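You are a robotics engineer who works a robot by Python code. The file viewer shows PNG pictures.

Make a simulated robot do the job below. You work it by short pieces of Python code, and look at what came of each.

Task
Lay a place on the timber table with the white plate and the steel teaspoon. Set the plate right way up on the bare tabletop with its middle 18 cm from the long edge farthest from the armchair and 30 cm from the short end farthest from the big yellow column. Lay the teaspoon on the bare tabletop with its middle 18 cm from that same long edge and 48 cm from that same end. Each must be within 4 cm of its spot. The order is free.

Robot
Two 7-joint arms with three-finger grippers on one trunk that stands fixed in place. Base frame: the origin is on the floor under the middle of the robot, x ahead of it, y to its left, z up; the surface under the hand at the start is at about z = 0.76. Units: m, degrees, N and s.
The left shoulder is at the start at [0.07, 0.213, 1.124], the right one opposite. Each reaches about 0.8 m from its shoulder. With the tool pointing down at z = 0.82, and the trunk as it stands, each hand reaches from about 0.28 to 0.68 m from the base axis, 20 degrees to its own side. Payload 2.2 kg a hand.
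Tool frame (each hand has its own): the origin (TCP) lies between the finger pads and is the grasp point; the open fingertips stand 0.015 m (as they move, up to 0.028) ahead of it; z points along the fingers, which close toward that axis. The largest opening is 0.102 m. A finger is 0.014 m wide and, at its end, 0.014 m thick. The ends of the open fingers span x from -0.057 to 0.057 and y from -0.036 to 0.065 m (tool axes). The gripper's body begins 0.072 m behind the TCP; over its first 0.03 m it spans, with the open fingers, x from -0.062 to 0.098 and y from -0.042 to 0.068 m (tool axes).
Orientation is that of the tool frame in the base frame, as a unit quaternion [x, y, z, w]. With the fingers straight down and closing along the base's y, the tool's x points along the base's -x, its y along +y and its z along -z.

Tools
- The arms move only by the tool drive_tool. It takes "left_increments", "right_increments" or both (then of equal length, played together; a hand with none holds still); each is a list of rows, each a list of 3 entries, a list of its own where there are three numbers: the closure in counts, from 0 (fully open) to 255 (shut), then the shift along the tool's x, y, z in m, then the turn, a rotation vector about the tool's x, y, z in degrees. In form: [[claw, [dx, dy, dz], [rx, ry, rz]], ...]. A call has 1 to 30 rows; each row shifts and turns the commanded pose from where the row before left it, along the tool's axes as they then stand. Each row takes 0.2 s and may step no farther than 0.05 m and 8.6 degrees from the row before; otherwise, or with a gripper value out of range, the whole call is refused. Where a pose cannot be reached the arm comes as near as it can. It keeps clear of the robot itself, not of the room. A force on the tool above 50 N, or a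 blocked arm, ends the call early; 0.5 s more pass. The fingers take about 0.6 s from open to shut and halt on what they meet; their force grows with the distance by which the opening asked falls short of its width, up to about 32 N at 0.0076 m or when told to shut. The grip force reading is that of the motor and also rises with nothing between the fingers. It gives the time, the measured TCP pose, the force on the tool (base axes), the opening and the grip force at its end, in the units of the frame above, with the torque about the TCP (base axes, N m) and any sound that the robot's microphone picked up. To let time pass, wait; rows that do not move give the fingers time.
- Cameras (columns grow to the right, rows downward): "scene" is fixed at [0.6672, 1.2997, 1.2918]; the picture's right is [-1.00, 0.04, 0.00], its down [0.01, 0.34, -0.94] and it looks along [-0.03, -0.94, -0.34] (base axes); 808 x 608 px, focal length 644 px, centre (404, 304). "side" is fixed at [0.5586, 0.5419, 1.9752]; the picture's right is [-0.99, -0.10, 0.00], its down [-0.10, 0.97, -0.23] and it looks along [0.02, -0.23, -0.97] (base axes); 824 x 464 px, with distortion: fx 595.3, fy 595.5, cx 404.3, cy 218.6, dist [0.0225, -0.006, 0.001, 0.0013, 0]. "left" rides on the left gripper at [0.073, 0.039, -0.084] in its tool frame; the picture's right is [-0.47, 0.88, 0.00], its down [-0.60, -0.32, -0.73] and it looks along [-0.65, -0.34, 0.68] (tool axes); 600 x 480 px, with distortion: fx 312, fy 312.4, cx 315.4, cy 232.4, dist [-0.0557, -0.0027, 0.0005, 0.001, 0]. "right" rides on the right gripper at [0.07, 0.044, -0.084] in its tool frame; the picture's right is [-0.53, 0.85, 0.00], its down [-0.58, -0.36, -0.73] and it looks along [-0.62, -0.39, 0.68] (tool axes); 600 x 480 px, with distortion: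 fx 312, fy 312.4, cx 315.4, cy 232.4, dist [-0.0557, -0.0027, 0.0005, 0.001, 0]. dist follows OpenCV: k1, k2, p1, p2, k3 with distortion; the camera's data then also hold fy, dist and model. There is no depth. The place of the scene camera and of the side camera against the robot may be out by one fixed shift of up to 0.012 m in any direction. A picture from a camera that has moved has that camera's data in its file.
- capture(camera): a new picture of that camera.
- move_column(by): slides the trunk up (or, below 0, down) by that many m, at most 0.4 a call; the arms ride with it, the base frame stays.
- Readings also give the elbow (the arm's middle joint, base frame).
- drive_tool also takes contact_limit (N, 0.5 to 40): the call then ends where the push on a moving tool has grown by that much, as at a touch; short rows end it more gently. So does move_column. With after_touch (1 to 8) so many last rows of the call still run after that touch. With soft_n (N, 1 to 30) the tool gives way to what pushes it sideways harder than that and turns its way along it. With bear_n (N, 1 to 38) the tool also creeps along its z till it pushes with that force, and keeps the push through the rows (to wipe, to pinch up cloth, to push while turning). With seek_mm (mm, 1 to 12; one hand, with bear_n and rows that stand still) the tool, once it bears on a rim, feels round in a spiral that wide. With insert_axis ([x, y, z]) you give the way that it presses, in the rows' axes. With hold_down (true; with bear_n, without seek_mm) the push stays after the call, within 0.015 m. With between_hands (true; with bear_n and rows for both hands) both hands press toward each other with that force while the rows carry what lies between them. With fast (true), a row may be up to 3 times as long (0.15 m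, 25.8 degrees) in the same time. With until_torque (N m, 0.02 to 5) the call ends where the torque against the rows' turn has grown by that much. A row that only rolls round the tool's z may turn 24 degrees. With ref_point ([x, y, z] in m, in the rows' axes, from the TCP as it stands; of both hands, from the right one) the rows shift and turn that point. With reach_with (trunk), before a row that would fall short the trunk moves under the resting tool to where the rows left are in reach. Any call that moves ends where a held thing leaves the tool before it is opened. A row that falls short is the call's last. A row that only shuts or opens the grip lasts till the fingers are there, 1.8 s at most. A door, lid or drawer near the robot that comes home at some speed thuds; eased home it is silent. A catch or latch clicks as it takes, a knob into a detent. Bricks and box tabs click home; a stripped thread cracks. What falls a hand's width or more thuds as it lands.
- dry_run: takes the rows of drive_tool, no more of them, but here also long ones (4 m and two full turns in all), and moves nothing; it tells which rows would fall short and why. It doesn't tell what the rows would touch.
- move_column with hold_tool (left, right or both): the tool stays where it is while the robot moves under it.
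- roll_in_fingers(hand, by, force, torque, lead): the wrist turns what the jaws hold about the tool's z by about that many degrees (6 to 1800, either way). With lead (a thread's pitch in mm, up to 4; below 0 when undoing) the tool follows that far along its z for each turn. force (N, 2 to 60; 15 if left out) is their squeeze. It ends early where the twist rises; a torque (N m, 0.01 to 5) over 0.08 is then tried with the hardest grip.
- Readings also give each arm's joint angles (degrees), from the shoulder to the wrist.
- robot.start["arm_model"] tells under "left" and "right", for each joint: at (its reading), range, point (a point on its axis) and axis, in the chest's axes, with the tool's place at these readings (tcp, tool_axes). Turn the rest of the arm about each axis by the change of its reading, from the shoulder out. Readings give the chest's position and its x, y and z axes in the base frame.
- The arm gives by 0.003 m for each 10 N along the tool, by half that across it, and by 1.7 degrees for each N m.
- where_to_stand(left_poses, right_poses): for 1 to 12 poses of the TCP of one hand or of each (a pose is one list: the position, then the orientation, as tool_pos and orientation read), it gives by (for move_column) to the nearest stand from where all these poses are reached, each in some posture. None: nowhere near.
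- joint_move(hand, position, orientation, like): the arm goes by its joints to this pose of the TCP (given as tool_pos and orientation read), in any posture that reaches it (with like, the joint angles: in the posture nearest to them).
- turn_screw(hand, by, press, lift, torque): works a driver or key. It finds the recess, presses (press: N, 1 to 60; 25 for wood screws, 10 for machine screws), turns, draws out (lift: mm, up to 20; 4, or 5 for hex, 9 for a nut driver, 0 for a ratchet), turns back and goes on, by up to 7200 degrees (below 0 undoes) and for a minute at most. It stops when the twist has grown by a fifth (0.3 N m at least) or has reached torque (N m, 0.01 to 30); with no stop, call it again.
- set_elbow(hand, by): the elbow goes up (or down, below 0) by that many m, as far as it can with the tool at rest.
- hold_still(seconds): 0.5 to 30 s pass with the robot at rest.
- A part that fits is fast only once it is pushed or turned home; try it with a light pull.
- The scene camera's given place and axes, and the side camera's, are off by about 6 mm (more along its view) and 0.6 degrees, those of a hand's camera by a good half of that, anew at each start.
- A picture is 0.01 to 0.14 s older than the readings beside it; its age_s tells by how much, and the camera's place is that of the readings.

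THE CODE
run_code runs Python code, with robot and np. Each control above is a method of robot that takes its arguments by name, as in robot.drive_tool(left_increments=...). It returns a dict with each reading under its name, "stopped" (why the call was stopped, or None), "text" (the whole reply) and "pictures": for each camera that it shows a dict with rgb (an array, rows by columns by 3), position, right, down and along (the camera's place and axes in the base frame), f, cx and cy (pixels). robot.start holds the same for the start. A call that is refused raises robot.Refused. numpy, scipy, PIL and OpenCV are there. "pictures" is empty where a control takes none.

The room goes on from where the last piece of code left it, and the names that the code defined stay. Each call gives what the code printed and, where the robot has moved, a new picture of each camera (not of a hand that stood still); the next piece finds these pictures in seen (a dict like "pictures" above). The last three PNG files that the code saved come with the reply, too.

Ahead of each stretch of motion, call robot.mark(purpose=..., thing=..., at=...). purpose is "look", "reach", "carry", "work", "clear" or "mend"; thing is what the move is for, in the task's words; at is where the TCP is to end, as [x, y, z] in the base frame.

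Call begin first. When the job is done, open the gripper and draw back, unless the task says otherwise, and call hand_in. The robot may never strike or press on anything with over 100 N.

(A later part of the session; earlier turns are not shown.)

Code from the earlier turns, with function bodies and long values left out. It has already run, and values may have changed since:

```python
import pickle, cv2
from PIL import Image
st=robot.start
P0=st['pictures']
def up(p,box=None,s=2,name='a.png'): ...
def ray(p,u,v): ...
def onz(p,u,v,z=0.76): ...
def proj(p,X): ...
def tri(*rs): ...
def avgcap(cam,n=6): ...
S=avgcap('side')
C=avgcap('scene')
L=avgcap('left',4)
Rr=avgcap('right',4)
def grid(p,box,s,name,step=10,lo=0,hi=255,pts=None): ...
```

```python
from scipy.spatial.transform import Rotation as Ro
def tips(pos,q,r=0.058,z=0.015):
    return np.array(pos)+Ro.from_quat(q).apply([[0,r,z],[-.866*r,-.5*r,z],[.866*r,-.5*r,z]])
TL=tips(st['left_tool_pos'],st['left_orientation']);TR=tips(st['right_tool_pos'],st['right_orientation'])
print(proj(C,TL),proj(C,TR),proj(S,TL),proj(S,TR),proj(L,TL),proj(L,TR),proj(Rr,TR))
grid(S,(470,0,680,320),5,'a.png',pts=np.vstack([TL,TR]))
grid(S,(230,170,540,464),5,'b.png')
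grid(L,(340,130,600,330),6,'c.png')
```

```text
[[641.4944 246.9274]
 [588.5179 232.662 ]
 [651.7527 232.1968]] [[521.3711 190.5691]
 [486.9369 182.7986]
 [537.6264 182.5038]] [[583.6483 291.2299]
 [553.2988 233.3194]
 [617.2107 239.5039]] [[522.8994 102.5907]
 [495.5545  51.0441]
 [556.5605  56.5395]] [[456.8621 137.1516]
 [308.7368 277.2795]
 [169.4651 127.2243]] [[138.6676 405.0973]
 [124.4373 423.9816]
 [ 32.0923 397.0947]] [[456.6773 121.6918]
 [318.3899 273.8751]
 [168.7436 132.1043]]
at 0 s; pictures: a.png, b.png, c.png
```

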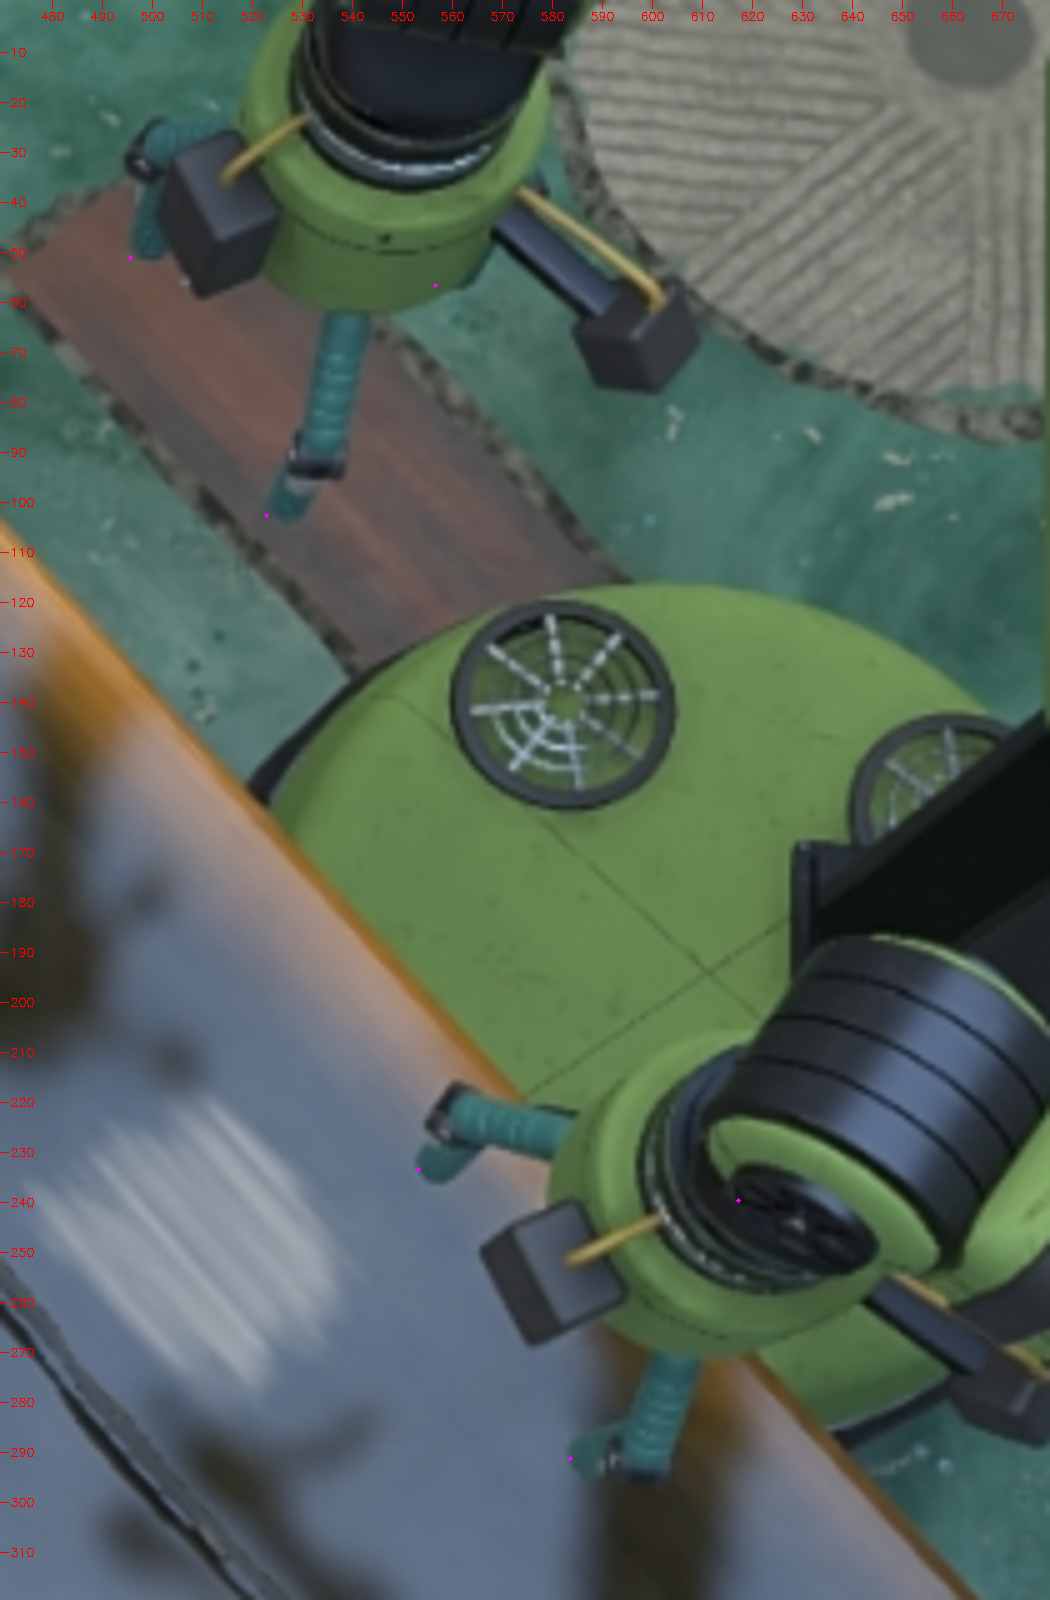

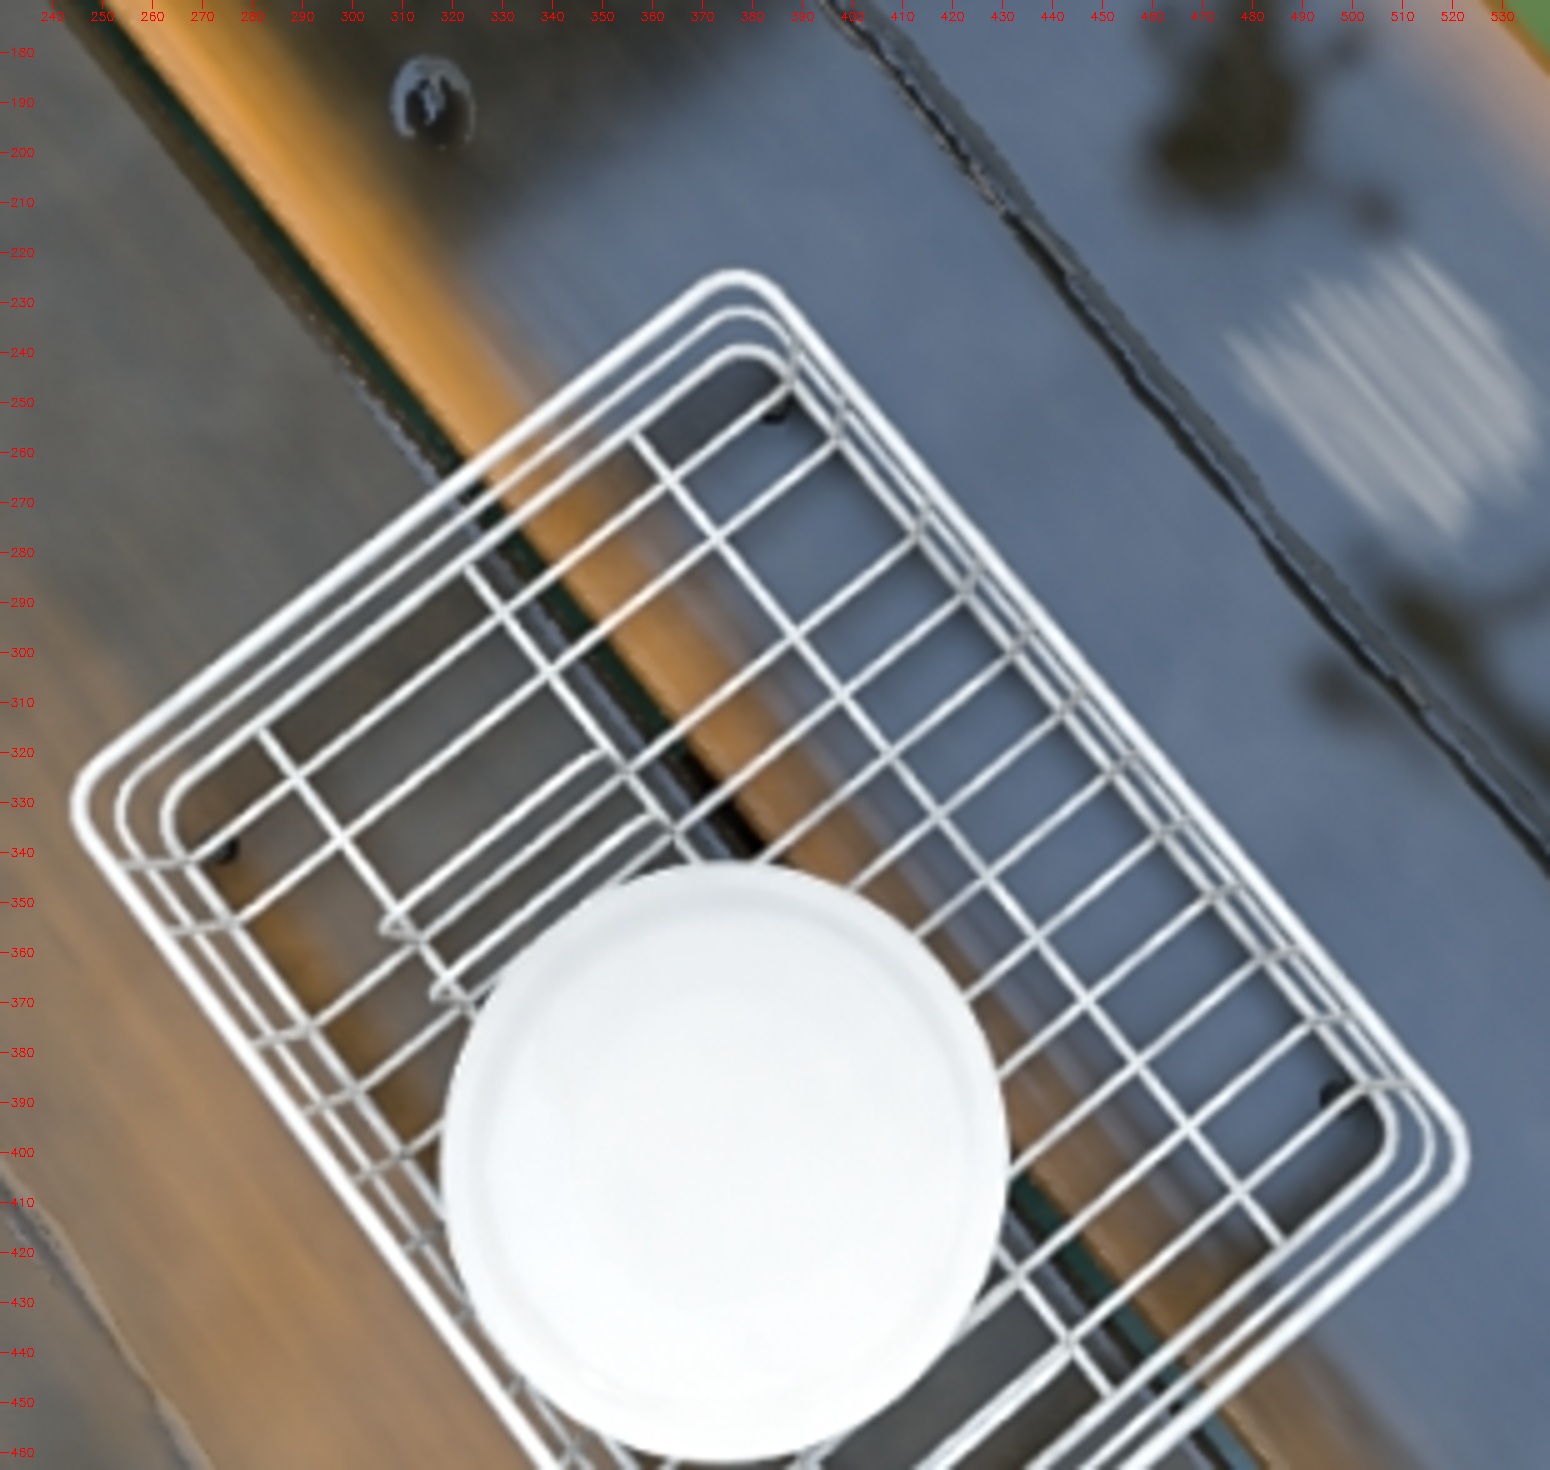

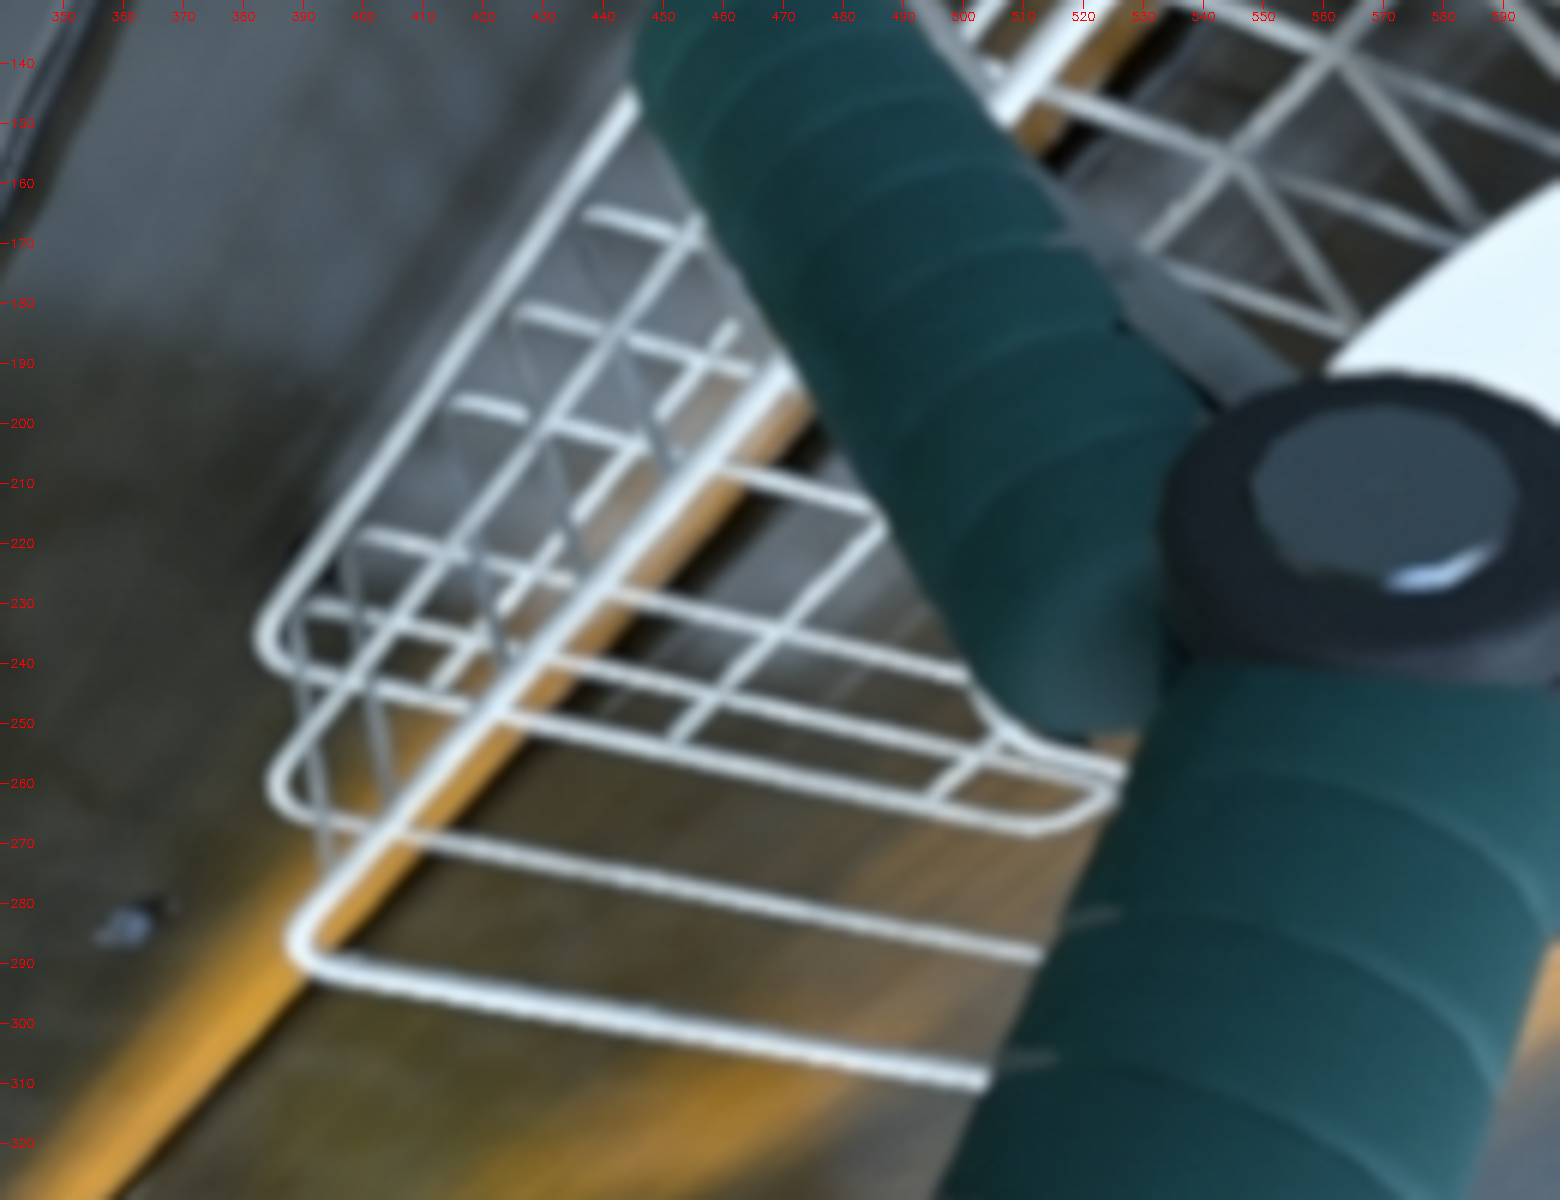

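```python
from scipy.optimize import least_squares
def adj(p,x):
    q=dict(p);R=Ro.from_rotvec(x[3:6])
    M=np.stack([p['right'],p['down'],p['along']],1);U,_,V=np.linalg.svd(M);M=R.as_matrix()@U@V
    q['position']=p['position']+x[:3];q['right'],q['down'],q['along']=M.T
    return q
cams=dict(S=S,C=C,L=L,R=Rr)
obs={'A':dict(S=(376.7,224.6),C=(402.3,327.6),L=(389.3,288)),
'B':dict(S=(245.3,330.5),C=(244.1,388.4)),'Cc':dict(S=(522,400),C=(632.6,412.6)),
'Am':dict(S=(377.3,231.8),C=(402.1,354.6),L=(385.5,262.5)),
'Al':dict(S=(378.7,239.2),C=(402,383.2),L=(383.7,238),R=(574.5,84)),
'Bl':dict(S=(262.8,334),C=(255.1,453.4),L=(517,266.5)),
'Cl':dict(S=(507.7,395.5),C=(617.1,481.4)),
'k1':dict(S=(316,190.5),C=(319.5,372.3),L=(361,283)),'k2':dict(S=(218.3,347),C=(186,482.5)),
'k3':dict(S=(86.5,196),C=(38.5,389.5),L=(435,352),R=(559.5,293)),'k4':dict(S=(98.5,105),C=(80,342.5),L=(376,366)),
'bowl':dict(S=(400,93.5),C=(398.5,320.7),R=(346.5,179),L=(233.5,280.5)),
'tip':dict(S=(447.5,119),C=(450,331.5),R=(338.5,109.7),L=(217.5,241))}
known=[('C',TL[0],(642,246.3)),('C',TL[1],(589.2,232.5)),('C',TL[2],(653,232)),('C',TR[0],(523.3,189.6)),('C',TR[1],(488.5,182)),('C',TR[2],(539.5,181.7)),
('S',TR[0],(527,101)),('S',TR[1],(499.3,48.8)),('S',TL[0],(587.3,290.5)),('S',TL[1],(557,232.5))]
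names=list(obs);X0=np.array([tri(*[ray(cams[c],*uv) for c,uv in obs[n].items()])[0] for n in names])
def res(x):
    cs={c:adj(cams[c],x[6*i:6*i+6]) for i,c in enumerate(cams)};X=x[24:].reshape(-1,3);r=[]
    for n,Xn in zip(names,X):
        for c,uv in obs[n].items(): r+=list((proj(cs[c],Xn)[0]-uv)/0.7)
    for c,Xn,uv in known: r+=list((proj(cs[c],Xn)[0]-uv)/0.5)
    for i,c in enumerate(cams):
        s=(0.007,0.008) if c in'SC' else (0.0025,0.004)
        r+=list(x[6*i:6*i+3]/s[0])+list(x[6*i+3:6*i+6]/s[1])
    kz=np.array([X[names.index(k)][2] for k in('k1','k2','k3','k4')]);r+=list((kz-kz.mean())/0.002)
    return np.array(r)
sol=least_squares(res,np.r_[np.zeros(24),X0.ravel()],x_scale=0.01)
print(sol.cost,len(sol.fun));print(sol.x[:24].reshape(4,6))
corr={c:sol.x[6*i:6*i+6] for i,c in enumerate(cams)}
XX=dict(zip(names,sol.x[24:].reshape(-1,3)))
for n in XX:print(n,XX[n])
S2,C2,L2,R2=[adj(cams[c],corr[c]) for c in 'SCLR']
def contour(p,seed,thr):
    m=(p['rgb'].min(2)>thr).astype('uint8');m=cv2.morphologyEx(m,cv2.MORPH_OPEN,cv2.getStructuringElement(cv2.MORPH_ELLIPSE,(15,15)))
    n,lab=cv2.connectedComponents(m);m=(lab==lab[seed[1],seed[0]]).astype('uint8')
    c=max(cv2.findContours(m,0,1)[0],key=len)[:,0].astype(float);d=c-c.mean(0);return c+0.4*d/np.linalg.norm(d,axis=1)[:,None]
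cs_=contour(S,(375,400),170);cc_=contour(C,(430,430),160)
def rays(p,c): return [ray(p,*uv) for uv in c]
def fitc(rs,x0,tilt=True):
    O=np.array([r[0] for r in rs]);D=np.array([r[1] for r in rs])
    def f(x):
        n=np.array([x[4],x[5],1.]) if tilt else np.array([0,0,1.]);t=((x[:3]-O)@n)/(D@n);return np.linalg.norm(O+D*t[:,None]-x[:3],axis=1)-x[3]
    s=least_squares(f,x0,loss='soft_l1',f_scale=0.001);return s.x,np.std(s.fun)
rs=rays(S2,cs_)+rays(C2,cc_)
print(fitc(rs,[.6,.63,.86,.1,0,0]),fitc(rs,[.6,.63,.86,.1,0,0],False))
print([onz(L2,*uv,0.86) for uv in[(561,191),(580,173.5),(599,160)]])
```

```text
26.290157317822754 126
[[ 0.001   0.0003 -0.0037  0.002  -0.0024  0.0049]
 [ 0.0004  0.0036 -0.0047 -0.001   0.0092  0.0042]
 [ 0.0003  0.0006 -0.0002  0.0048 -0.0011  0.001 ]
 [-0.0027  0.0022  0.0012 -0.0003 -0.0009 -0.0009]]
A [0.637  0.3073 0.8814]
B [0.8529 0.5249 0.8823]
Cc [0.3505 0.5919 0.8793]
Am [0.6371 0.3098 0.8326]
Al [0.6376 0.3138 0.7809]
Bl [0.8448 0.5266 0.7818]
Cl [0.3577 0.5915 0.7756]
k1 [0.785  0.2181 0.7558]
k2 [0.9335 0.5597 0.7586]
k3 [1.2645 0.2834 0.7571]
k4 [1.2843 0.0766 0.7568]
bowl [ 0.6315 -0.0161  0.7654]
tip [0.5228 0.0301 0.7582]
(array([ 0.6082,  0.6204,  0.8802,  0.1   , -0.0032, -0.0044]), np.float64(0.0010093033952172183)) (array([0.6082, 0.6204, 0.8802, 0.0997, 0.    , 0.    ]), np.float64(0.0010522082239608033))
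[array([0.5674, 0.5547, 0.86  ]), array([0.5479, 0.5749, 0.86  ]), array([0.5364, 0.5945, 0.86  ])]
at 0 s; pictures: none, as the robot has not moved
```

```python
print(tri(ray(S2,443,438.5),ray(C2,541,471)),tri(ray(S2,433,425),ray(C2,519.6,460.4)))
pc=np.array([0.6082,0.6204,0.880])
# hoop top lines
for z in(0.85,0.855,0.86,0.865):
    a,b=onz(S2,345,323,z),onz(S2,312,349.5,z); c=onz(C2,230+440/4-.4,310+395/4-.4,z)
    a2,b2=onz(S2,355,335,z),onz(S2,322,362,z)
    n=np.cross(b-a,[0,0,1]);n/=np.linalg.norm(n);print(z,(c-a)@n)
    a,b=onz(S2,440,441,z),onz(S2,415,462,z); c=onz(C2,230+1150/4-.4,310+700/4-.4,z)
    n=np.cross(b-a,[0,0,1]);n/=np.linalg.norm(n);print('   ',(c-a)@n)
for r,v in[(0.1,387.3),(0.0895,392.3),(0.084,397),(0.057,413)]:
    o,d=ray(C2,428,v);ts=np.linspace(.8,1,2000);X=o+d*ts[:,None];i=np.argmin(abs(np.linalg.norm(X[:,:2]-pc[:2],axis=1)-r));print(r,X[i])
zt=0.757
E=np.array([onz(S2,*uv,zt) for uv in[(703,362),(378,0),(521,159),(640,288),(470,104),(574,219)]]+[onz(C2,*uv,zt) for uv in[(108,207),(318,277),(690,398),(807,432)]]+[onz(R2,*uv,zt) for uv in[(310,0),(283,160),(253,330)]]+[onz(L2,*uv,zt) for uv in[(188,0),(183.5,200),(185,410)]])
c0=E[:6].mean(0);ta=np.linalg.svd(E[:6]-c0)[2][0];ta*=np.sign(ta[0]);tb=np.array([-ta[1],ta[0],0]);print(ta,tb,(E-c0)@tb,(E-c0)@ta)
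F=np.array([onz(S2,*uv,zt) for uv in[(703,363),(686,376),(655,406),(626,433),(596,462)]]+[onz(C2,*uv,zt) for uv in[(806,520),(778,570),(768,600)]])
print((F-c0)@ta,(F-c0)@tb)
grid(S,(570,300,740,464),7,'a.png');grid(Rr,(300,95,390,205),10,'b.png');grid(C,(380,305,470,345),16,'c.png')
```

```text
(array([0.482 , 0.673 , 0.8496]), [0.002276961133158579, 0.002276961133158556]) (array([0.5023, 0.6522, 0.8503]), [0.0028323870866957413, 0.002832387086695856])
0.85 0.01178729023656628
    0.007862003389665528
0.855 0.00550988625084164
    0.0034095350624500282
0.86 -0.0007675177348830692
    -0.0010429332647654602
0.865 -0.007044921720607862
    -0.005495401591980796
0.1 [0.6062 0.5205 0.88  ]
0.0895 [0.6069 0.5309 0.8779]
0.084 [0.6071 0.5364 0.8737]
0.057 [0.6088 0.5634 0.8648]
[ 0.7078 -0.7064  0.    ] [0.7064 0.7078 0.    ] [ 0.0023 -0.0006 -0.0006 -0.0042  0.0018  0.0013  0.0109  0.0129  0.0035
 -0.0118 -0.003  -0.0006 -0.0031  0.0003  0.0009 -0.0036] [-0.4709  0.5601  0.0678 -0.2897  0.233  -0.1003  2.0401  0.7379 -0.2475
 -0.4229  0.1186  0.3376  0.9546 -0.1377  0.1512  1.5894]
[-0.4723 -0.469  -0.4713 -0.472  -0.4739 -0.4756 -0.4746 -0.4794] [0.0037 0.0472 0.1337 0.2117 0.2922 0.2283 0.3485 0.4046]
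at 0 s; pictures: a.png, b.png, c.png
```

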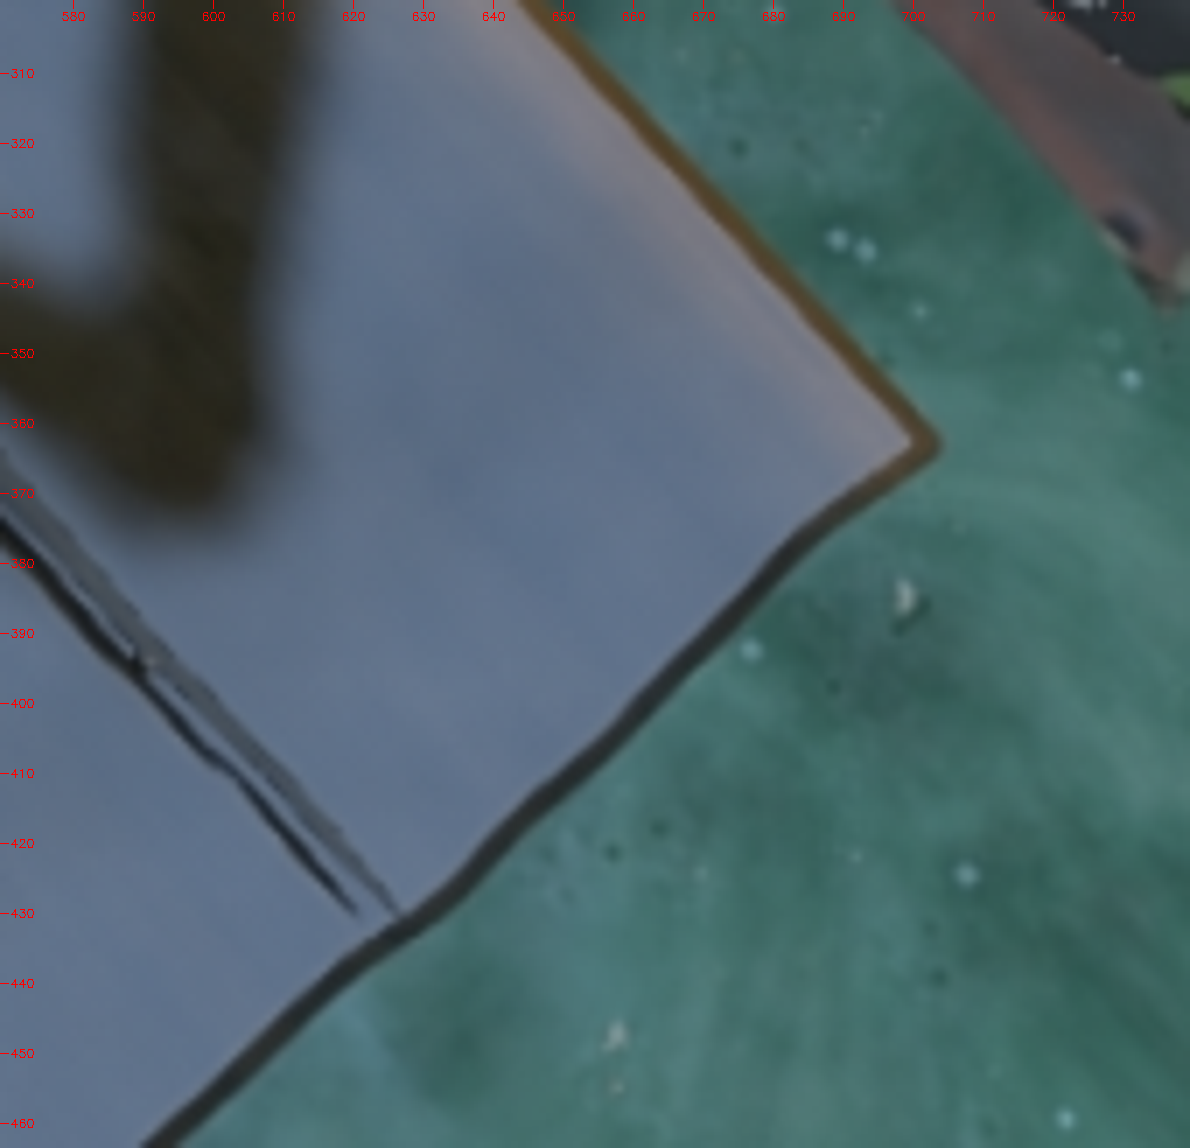

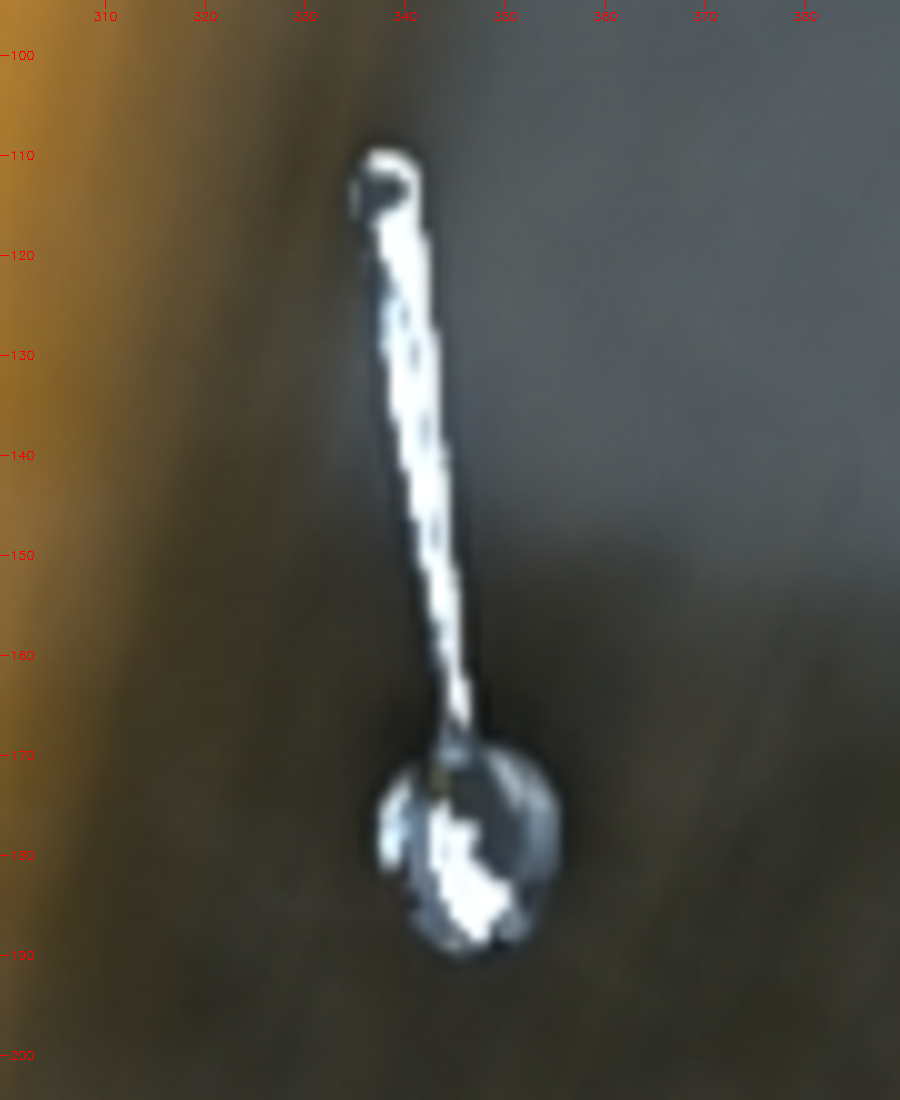

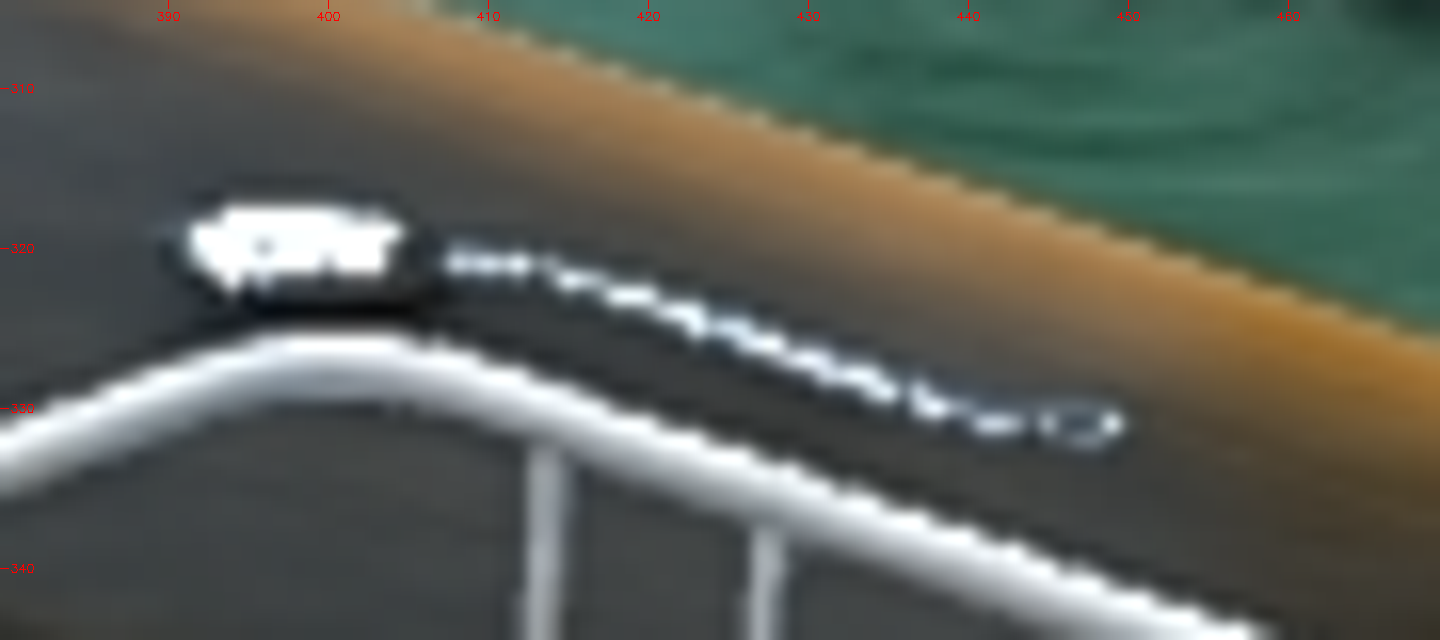

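```python
corner=c0-0.472*ta;tp=corner+0.30*ta+0.18*tb;tsn=corner+0.48*ta+0.18*tb;print(corner,tp,tsn)
Z=np.array([0,0,1.])
def RR(psi,th):
    p,t=np.radians([psi,th]);z=np.array([np.cos(t)*np.cos(p),np.cos(t)*np.sin(p),-np.sin(t)]);y=np.array([np.sin(t)*np.cos(p),np.sin(t)*np.sin(p),np.cos(t)])
    return Ro.from_matrix(np.stack([np.cross(y,z),y,z],1))
def hd(psi): return np.array([np.cos(np.radians(psi)),np.sin(np.radians(psi)),0])
def pose(r,h): return np.array(r[h+'_tool_pos']),Ro.from_quat(r[h+'_orientation'])
def rows_from(p0,R0,seq):
    rows=[]
    for p,R,c in seq:
        rows.append([int(round(c)),R0.inv().apply(p-p0).tolist(),(R0.inv()*R).as_rotvec(degrees=True).tolist()]);p0,R0=p,R
    return rows
def fk(h,q,dz=0):
    m=st['arm_model'][h];R=Ro.identity();t=np.zeros(3);pts=[]
    for i in range(7):
        p=np.array(m['point'][i]);pts.append(R.apply(p)+t);Ri=Ro.from_rotvec(np.array(m['axis'][i])*np.radians(q[i]-m['at'][i]))
        t=t+R.apply(p-Ri.apply(p));R=R*Ri
    o=np.array([-0.0005,0,1.1238+dz])
    return R.apply(m['tcp'])+t+o,R*Ro.from_matrix(np.array(m['tool_axes']).T),np.array(pts)+o
pL,RL=pose(st,'left')
psi=37;th=33
Rg=RR(psi,th);rim=pc-0.1*hd(psi)-0.002*Z;g=rim+Rg.apply([0,0,0.006]);pre=g+Rg.apply([0,0,-0.07])
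print(g,pre)
for pp in(30,15,0,-15):
    Rp=RR(pp,25);pl=tp-0.095*hd(pp)+0.026*Z
    seq=[(pre,Rg,150),(g,Rg,150),(g+[-.01,-.01,.08],RR(psi,25),255),(pl+0.19*Z,Rp,255),(pl,Rp,255),(pl-0.05*hd(pp)+0.02*Z,Rp,0),(pl-0.07*hd(pp)+0.15*Z,Rp,0)]
    print(pp,robot.dry_run(left_increments=rows_from(pL,RL,seq))['text'])
    print(robot.where_to_stand(left_poses=[list(p)+list(R.as_quat()) for p,R,c in seq])['text'])
```

```text
[-0.0239  0.4863  0.757 ] [0.3156 0.4018 0.757 ] [0.443  0.2746 0.757 ]
[0.5324 0.5632 0.8747] [0.4855 0.5279 0.9129]
30 left hand would fall short: row 4, 5, 6, 7 (row 4: joint 4 at its end (1 is at the shoulder); short by 0.201 m and 3.0 degrees; the last pose is in reach with the trunk moved by 0.15 m; with reach_with the robot looks for a place from which the rows are in reach)
by: 0.2
15 left hand would fall short: row 4, 5, 6, 7 (row 4: joint 4 at its end (1 is at the shoulder); short by 0.187 m and 11.0 degrees; the last pose is in reach with the trunk moved by 0.1 m; with reach_with the robot looks for a place from which the rows are in reach)
by: 0.2
0 left hand would fall short: row 4, 5 (row 4: joint 4 at its end (1 is at the shoulder); short by 0.145 m and 16.0 degrees; another posture of the arm reaches the last pose; with reach_with the robot looks for a place from which the rows are in reach)
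by: 0.1
-15 every row is in reach
by: 0.0
at 0 s; pictures: scene, side
```

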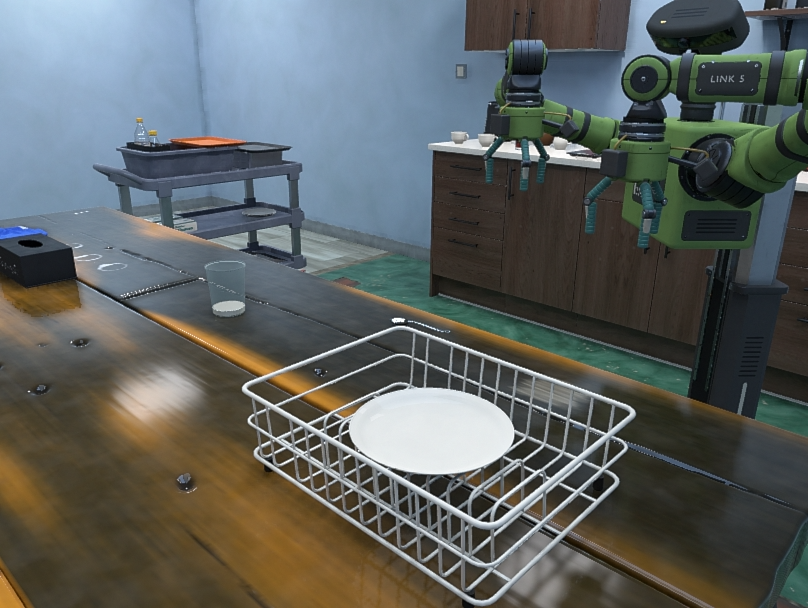

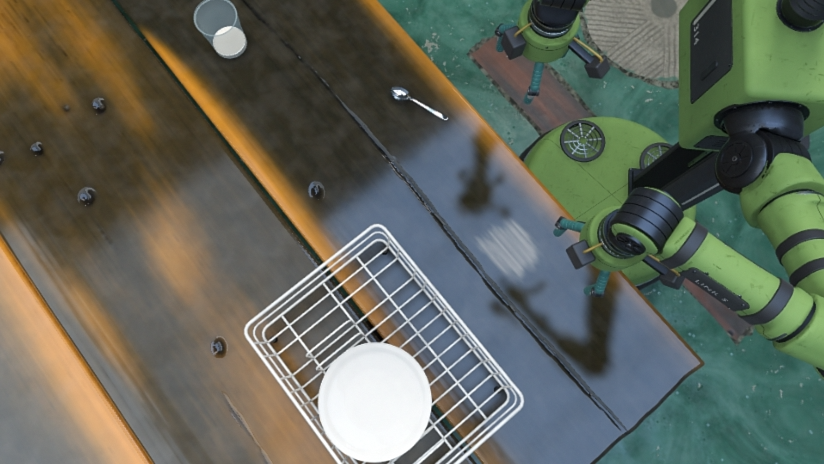

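```python
from scipy.spatial.transform import Slerp
from math import comb
def bez(P,s):
    n=len(P)-1;return sum(comb(n,i)*(1-s)**(n-i)*s**i*np.array(P[i],float) for i in range(n+1))
def ease(n,a=0.25):
    t=np.arange(1,n+1)/n;v=1/(1-a)
    return np.where(t<a,v*t*t/(2*a),np.where(t>1-a,1-v*(1-t)**2/(2*a),v*(t-a/2))).clip(0,1)
def path(P,R0,R1,c0_,c1_,n,rs=1.0):
    sl=Slerp([0,1],Ro.concatenate([R0,R1]))
    return [(bez(P,s),sl(min(1,s/rs)),c0_+(c1_-c0_)*min(1,s/0.7)) for s in ease(n)]
def chk(rows): return max(np.linalg.norm(r[1]) for r in rows),max(np.linalg.norm(r[2]) for r in rows)
def ik(h,p,R,q0,dz=0):
    rg=np.array(st['arm_model'][h]['range'])
    def f(q):
        a,b,_=fk(h,q,dz);return np.r_[(a-p)*1000,(b*R.inv()).as_rotvec()*300,(q-q0)*0.05]
    s=least_squares(f,np.clip(q0,rg[:,0]+1.1,rg[:,1]-1.1),bounds=(rg[:,0]+1,rg[:,1]-1));return s.x,np.linalg.norm(s.fun[:6])
wA=XX['A']-0.006*tb;wC=XX['Cc']-0.006*tb;W=wA+np.linspace(0,1,200)[:,None]*(wC-wA)
def clear(p,R):
    w=R.inv().apply(W-p);rad=np.hypot(w[:,0],w[:,1])
    dz=np.maximum(0,np.maximum(w[:,2]+0.072,-0.25-w[:,2]));d1=np.hypot(np.maximum(0,rad-0.042),dz).min()-0.0035
    dz=np.maximum(0,np.maximum(w[:,2]-0.028,-0.072-w[:,2]));d2=np.hypot(np.maximum(0,rad-0.03),dz).min()-0.0035
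    return round(d1,4),round(d2,4)
pre=g+Rg.apply([0,0.006,-0.055])
seq=path([pL,pre+Rg.apply([0,0.03,-0.10]),pre],RL,Rg,0,140,15,0.95)
rows=rows_from(pL,RL,seq);print(chk(rows),clear(g,Rg))
q=np.array(st['left_joint angles'])
for p,R,c in seq:
    q,e=ik('left',p,R,q);print(p,clear(p,R),q.round(),round(e,1),fk('left',q)[2][3])
print(robot.dry_run(left_increments=rows)['text'])
```

```text
(np.float64(0.033922307112948705), np.float64(7.140788955715607)) (np.float64(0.0126), np.float64(0.035))
[0.2962 0.3578 1.0621] (np.float64(0.2959), np.float64(0.2248)) [ 22. 118.  -3. 128. 122. -89.  31.] 0.0 [0.044  0.4799 1.2654]
[0.3068 0.3677 1.0568] (np.float64(0.2865), np.float64(0.2107)) [ 20. 118.  -3. 127. 119. -88.  29.] 0.0 [0.0497 0.4807 1.2647]
[0.3238 0.3836 1.0479] (np.float64(0.2716), np.float64(0.1885)) [ 16. 117.  -3. 126. 113. -86.  26.] 0.0 [0.0584 0.4818 1.2636]
[0.3464 0.4046 1.0356] (np.float64(0.2523), np.float64(0.1607)) [ 12. 117.  -2. 125. 106. -84.  21.] 0.0 [0.0691 0.4832 1.2613]
[0.3693 0.4257 1.0221] (np.float64(0.2323), np.float64(0.1349)) [  8. 116.  -3. 124.  98. -80.  18.] 0.0 [0.0793 0.4848 1.2578]
[0.3906 0.4452 1.0085] (np.float64(0.2113), np.float64(0.1124)) [  4. 115.  -3. 123.  89. -76.  15.] 0.0 [0.0883 0.4867 1.2529]
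[0.4105 0.463  0.9949] (np.float64(0.1879), np.float64(0.0888)) [  1. 114.  -4. 122.  80. -72.  13.] 0.0 [0.0961 0.489  1.2465]
[0.4287 0.4793 0.9812] (np.float64(0.1623), np.float64(0.0639)) [ -2. 113.  -5. 121.  71. -68.  12.] 0.0 [0.103  0.4918 1.2381]
[0.4454 0.494  0.9674] (np.float64(0.1353), np.float64(0.0434)) [ -6. 111.  -6. 120.  61. -64.  12.] 0.0 [0.1088 0.4954 1.2271]
[0.4606 0.507  0.9536] (np.float64(0.1082), np.float64(0.0354)) [ -9. 109.  -7. 119.  50. -61.  12.] 0.0 [0.1132 0.4995 1.2129]
[0.4743 0.5185 0.9396] (np.float64(0.0817), np.float64(0.0385)) [-13. 106.  -7. 118.  39. -59.  12.] 0.0 [0.1157 0.504  1.1952]
[0.4855 0.5276 0.9266] (np.float64(0.0579), np.float64(0.037)) [-18. 103.  -6. 116.  28. -56.  12.] 0.0 [0.1161 0.508  1.1761]
[0.4928 0.5334 0.9173] (np.float64(0.0413), np.float64(0.0332)) [-22. 100.  -3. 114.  21. -54.  12.] 0.0 [0.116  0.5101 1.1624]
[0.4968 0.5365 0.9116] (np.float64(0.0342), np.float64(0.0313)) [-27. 101.   0. 113.  20. -53.  14.] 0.0 [0.1223 0.509  1.1633]
[0.4981 0.5375 0.9097] (np.float64(0.0319), np.float64(0.0306)) [-29. 102.   2. 112.  20. -53.  14.] 0.0 [0.1245 0.5085 1.1637]
every row is in reach
at 0 s; pictures: scene, side
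```

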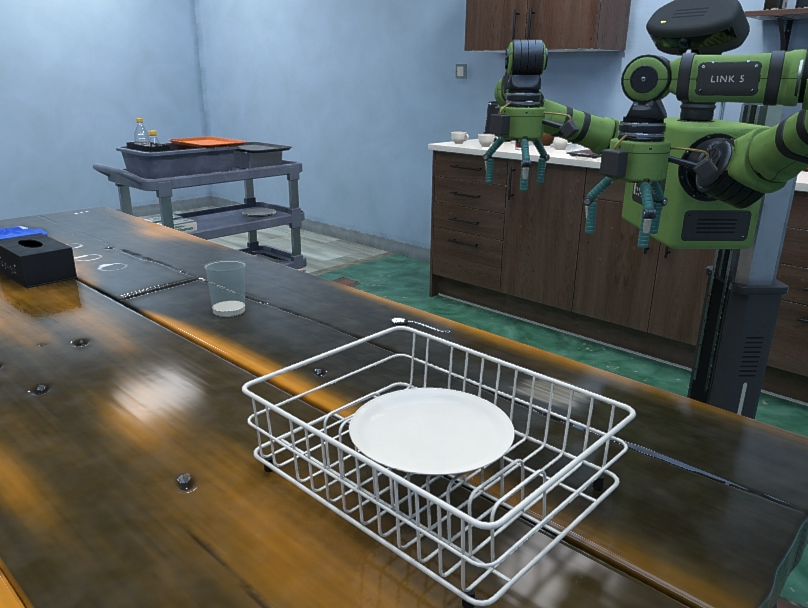

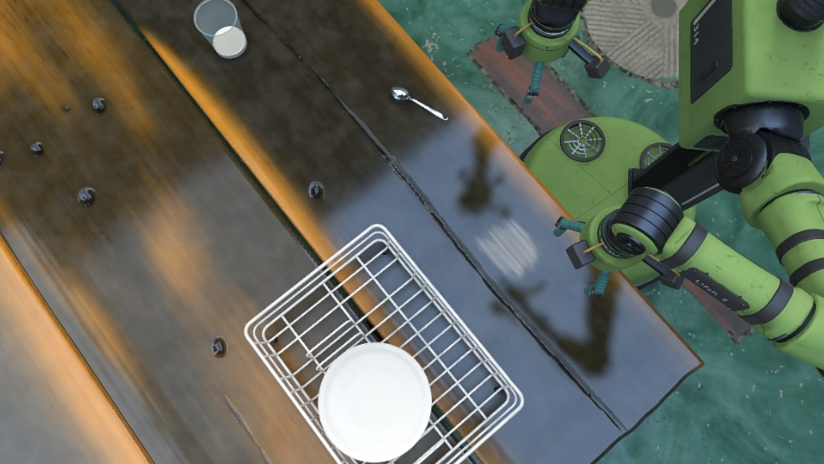

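```python
th=32;Rg=RR(psi,th);g=rim+Rg.apply([0,0,0.006]);pre=g+Rg.apply([0,0.002,-0.055])
seq=path([pL,pre+Rg.apply([0,0.03,-0.10]),pre],RL,Rg,0,140,15,0.95)
rows=rows_from(pL,RL,seq)
robot.mark(purpose='reach',thing='white plate',at=g.tolist())
r=robot.drive_tool(left_increments=rows);print(r['text'],pre)
```

```text
t: 3.5
left_tool_pos: [0.4976, 0.5364, 0.9038]
left_orientation: [0.391, 0.782, 0.434, 0.217]
left_ft_force: [0.3, 0.0, -0.1]
left_torque: [-0.05, -0.01, -0.01]
left_finger_gap: 0.0435
left_gripper_force: 0.0
left_joint angles: [-32.5, 100.7, 4.1, 112.5, 17.0, -53.8, 15.9]
left_elbow: [0.1251, 0.5096, 1.1582]
right_tool_pos: [0.4079, 0.0631, 1.0937]
right_orientation: [0.001, 1.0, 0.0, 0.0]
right_ft_force: [0.5, 0.2, 0.6]
right_torque: [0.01, 0.02, -0.02]
right_finger_gap: 0.0997
right_gripper_force: 0.1
right_joint angles: [104.9, 1.6, -72.7, 82.6, -76.8, 109.0, -94.6]
right_elbow: [0.3576, -0.1962, 1.2098]
left joints allow a turn about the tool's z of: [250.0, -160.0]
trunk travel left (down, up): [-0.662, 0.278]
chest position: [-0.0006, 0.0002, 1.1239]
chest axes: [[1.0, 0.0, 0.0001], [0.0, 1.0, 0.0], [-0.0001, 0.0, 1.0]] [0.496  0.5358 0.9057]
at 4 s; pictures: scene, left, side
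```

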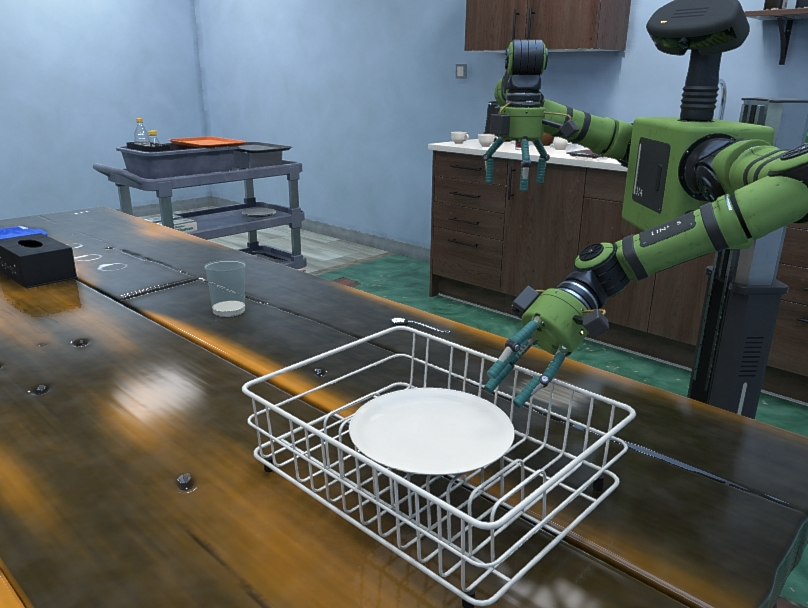

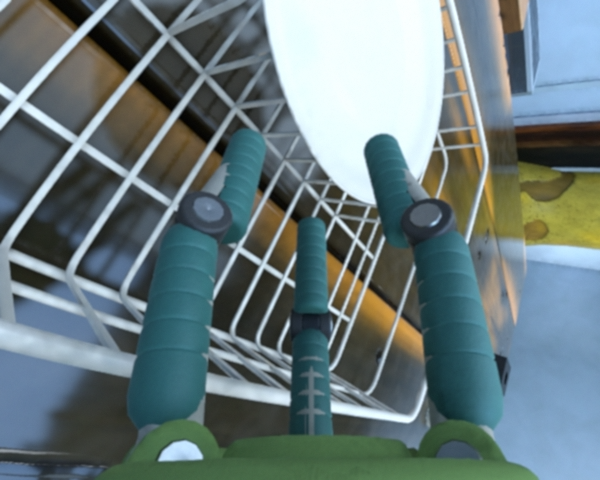

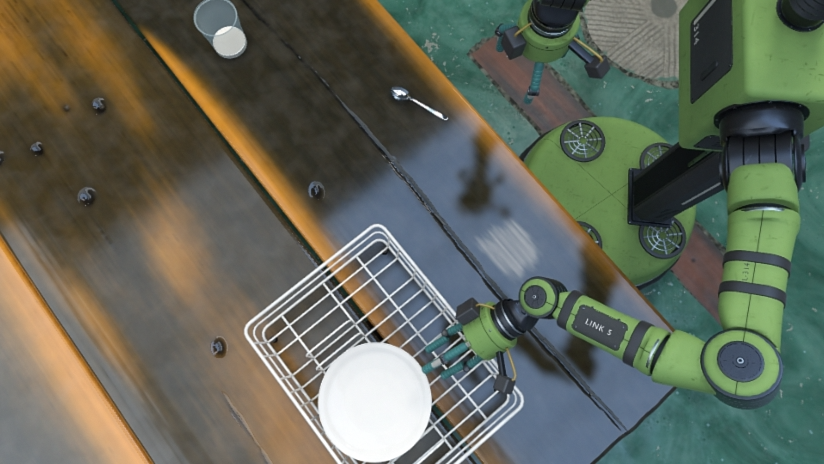

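```python
def hcam(p,h,r):
    k='L' if h=='left' else 'R';R0=pose(st,h)[1];R1=pose(r,h)[1];D=R1*R0.inv();x=corr[k]
    return adj(p,np.r_[D.apply(x[:3]),D.apply(x[3:])])
p1,R1=pose(r,'left');L1=hcam(avgcap('left',4),'left',r);C1=adj(avgcap('scene',3),corr['C']);S1=adj(avgcap('side',3),corr['S'])
print((Rg.inv()*R1).as_rotvec(degrees=True))
circ=lambda c,rad=0.1:np.array([c+rad*hd(a) for a in range(0,360,4)])
T1=tips(p1,R1.as_quat(),0.0435/2+0.007,0.027)
pts=np.vstack([circ(pc),T1,W[::5],rim])
grid(L1,(0,0,600,480),2.5,'a.png',50,pts=pts);grid(C1,(420,270,640,480),6,'b.png',pts=pts);grid(S1,(360,270,560,440),7,'c.png',pts=pts)
```

```text
[-0.0594 -0.1104  0.0689]
at 4 s; pictures: a.png, b.png, c.png
```

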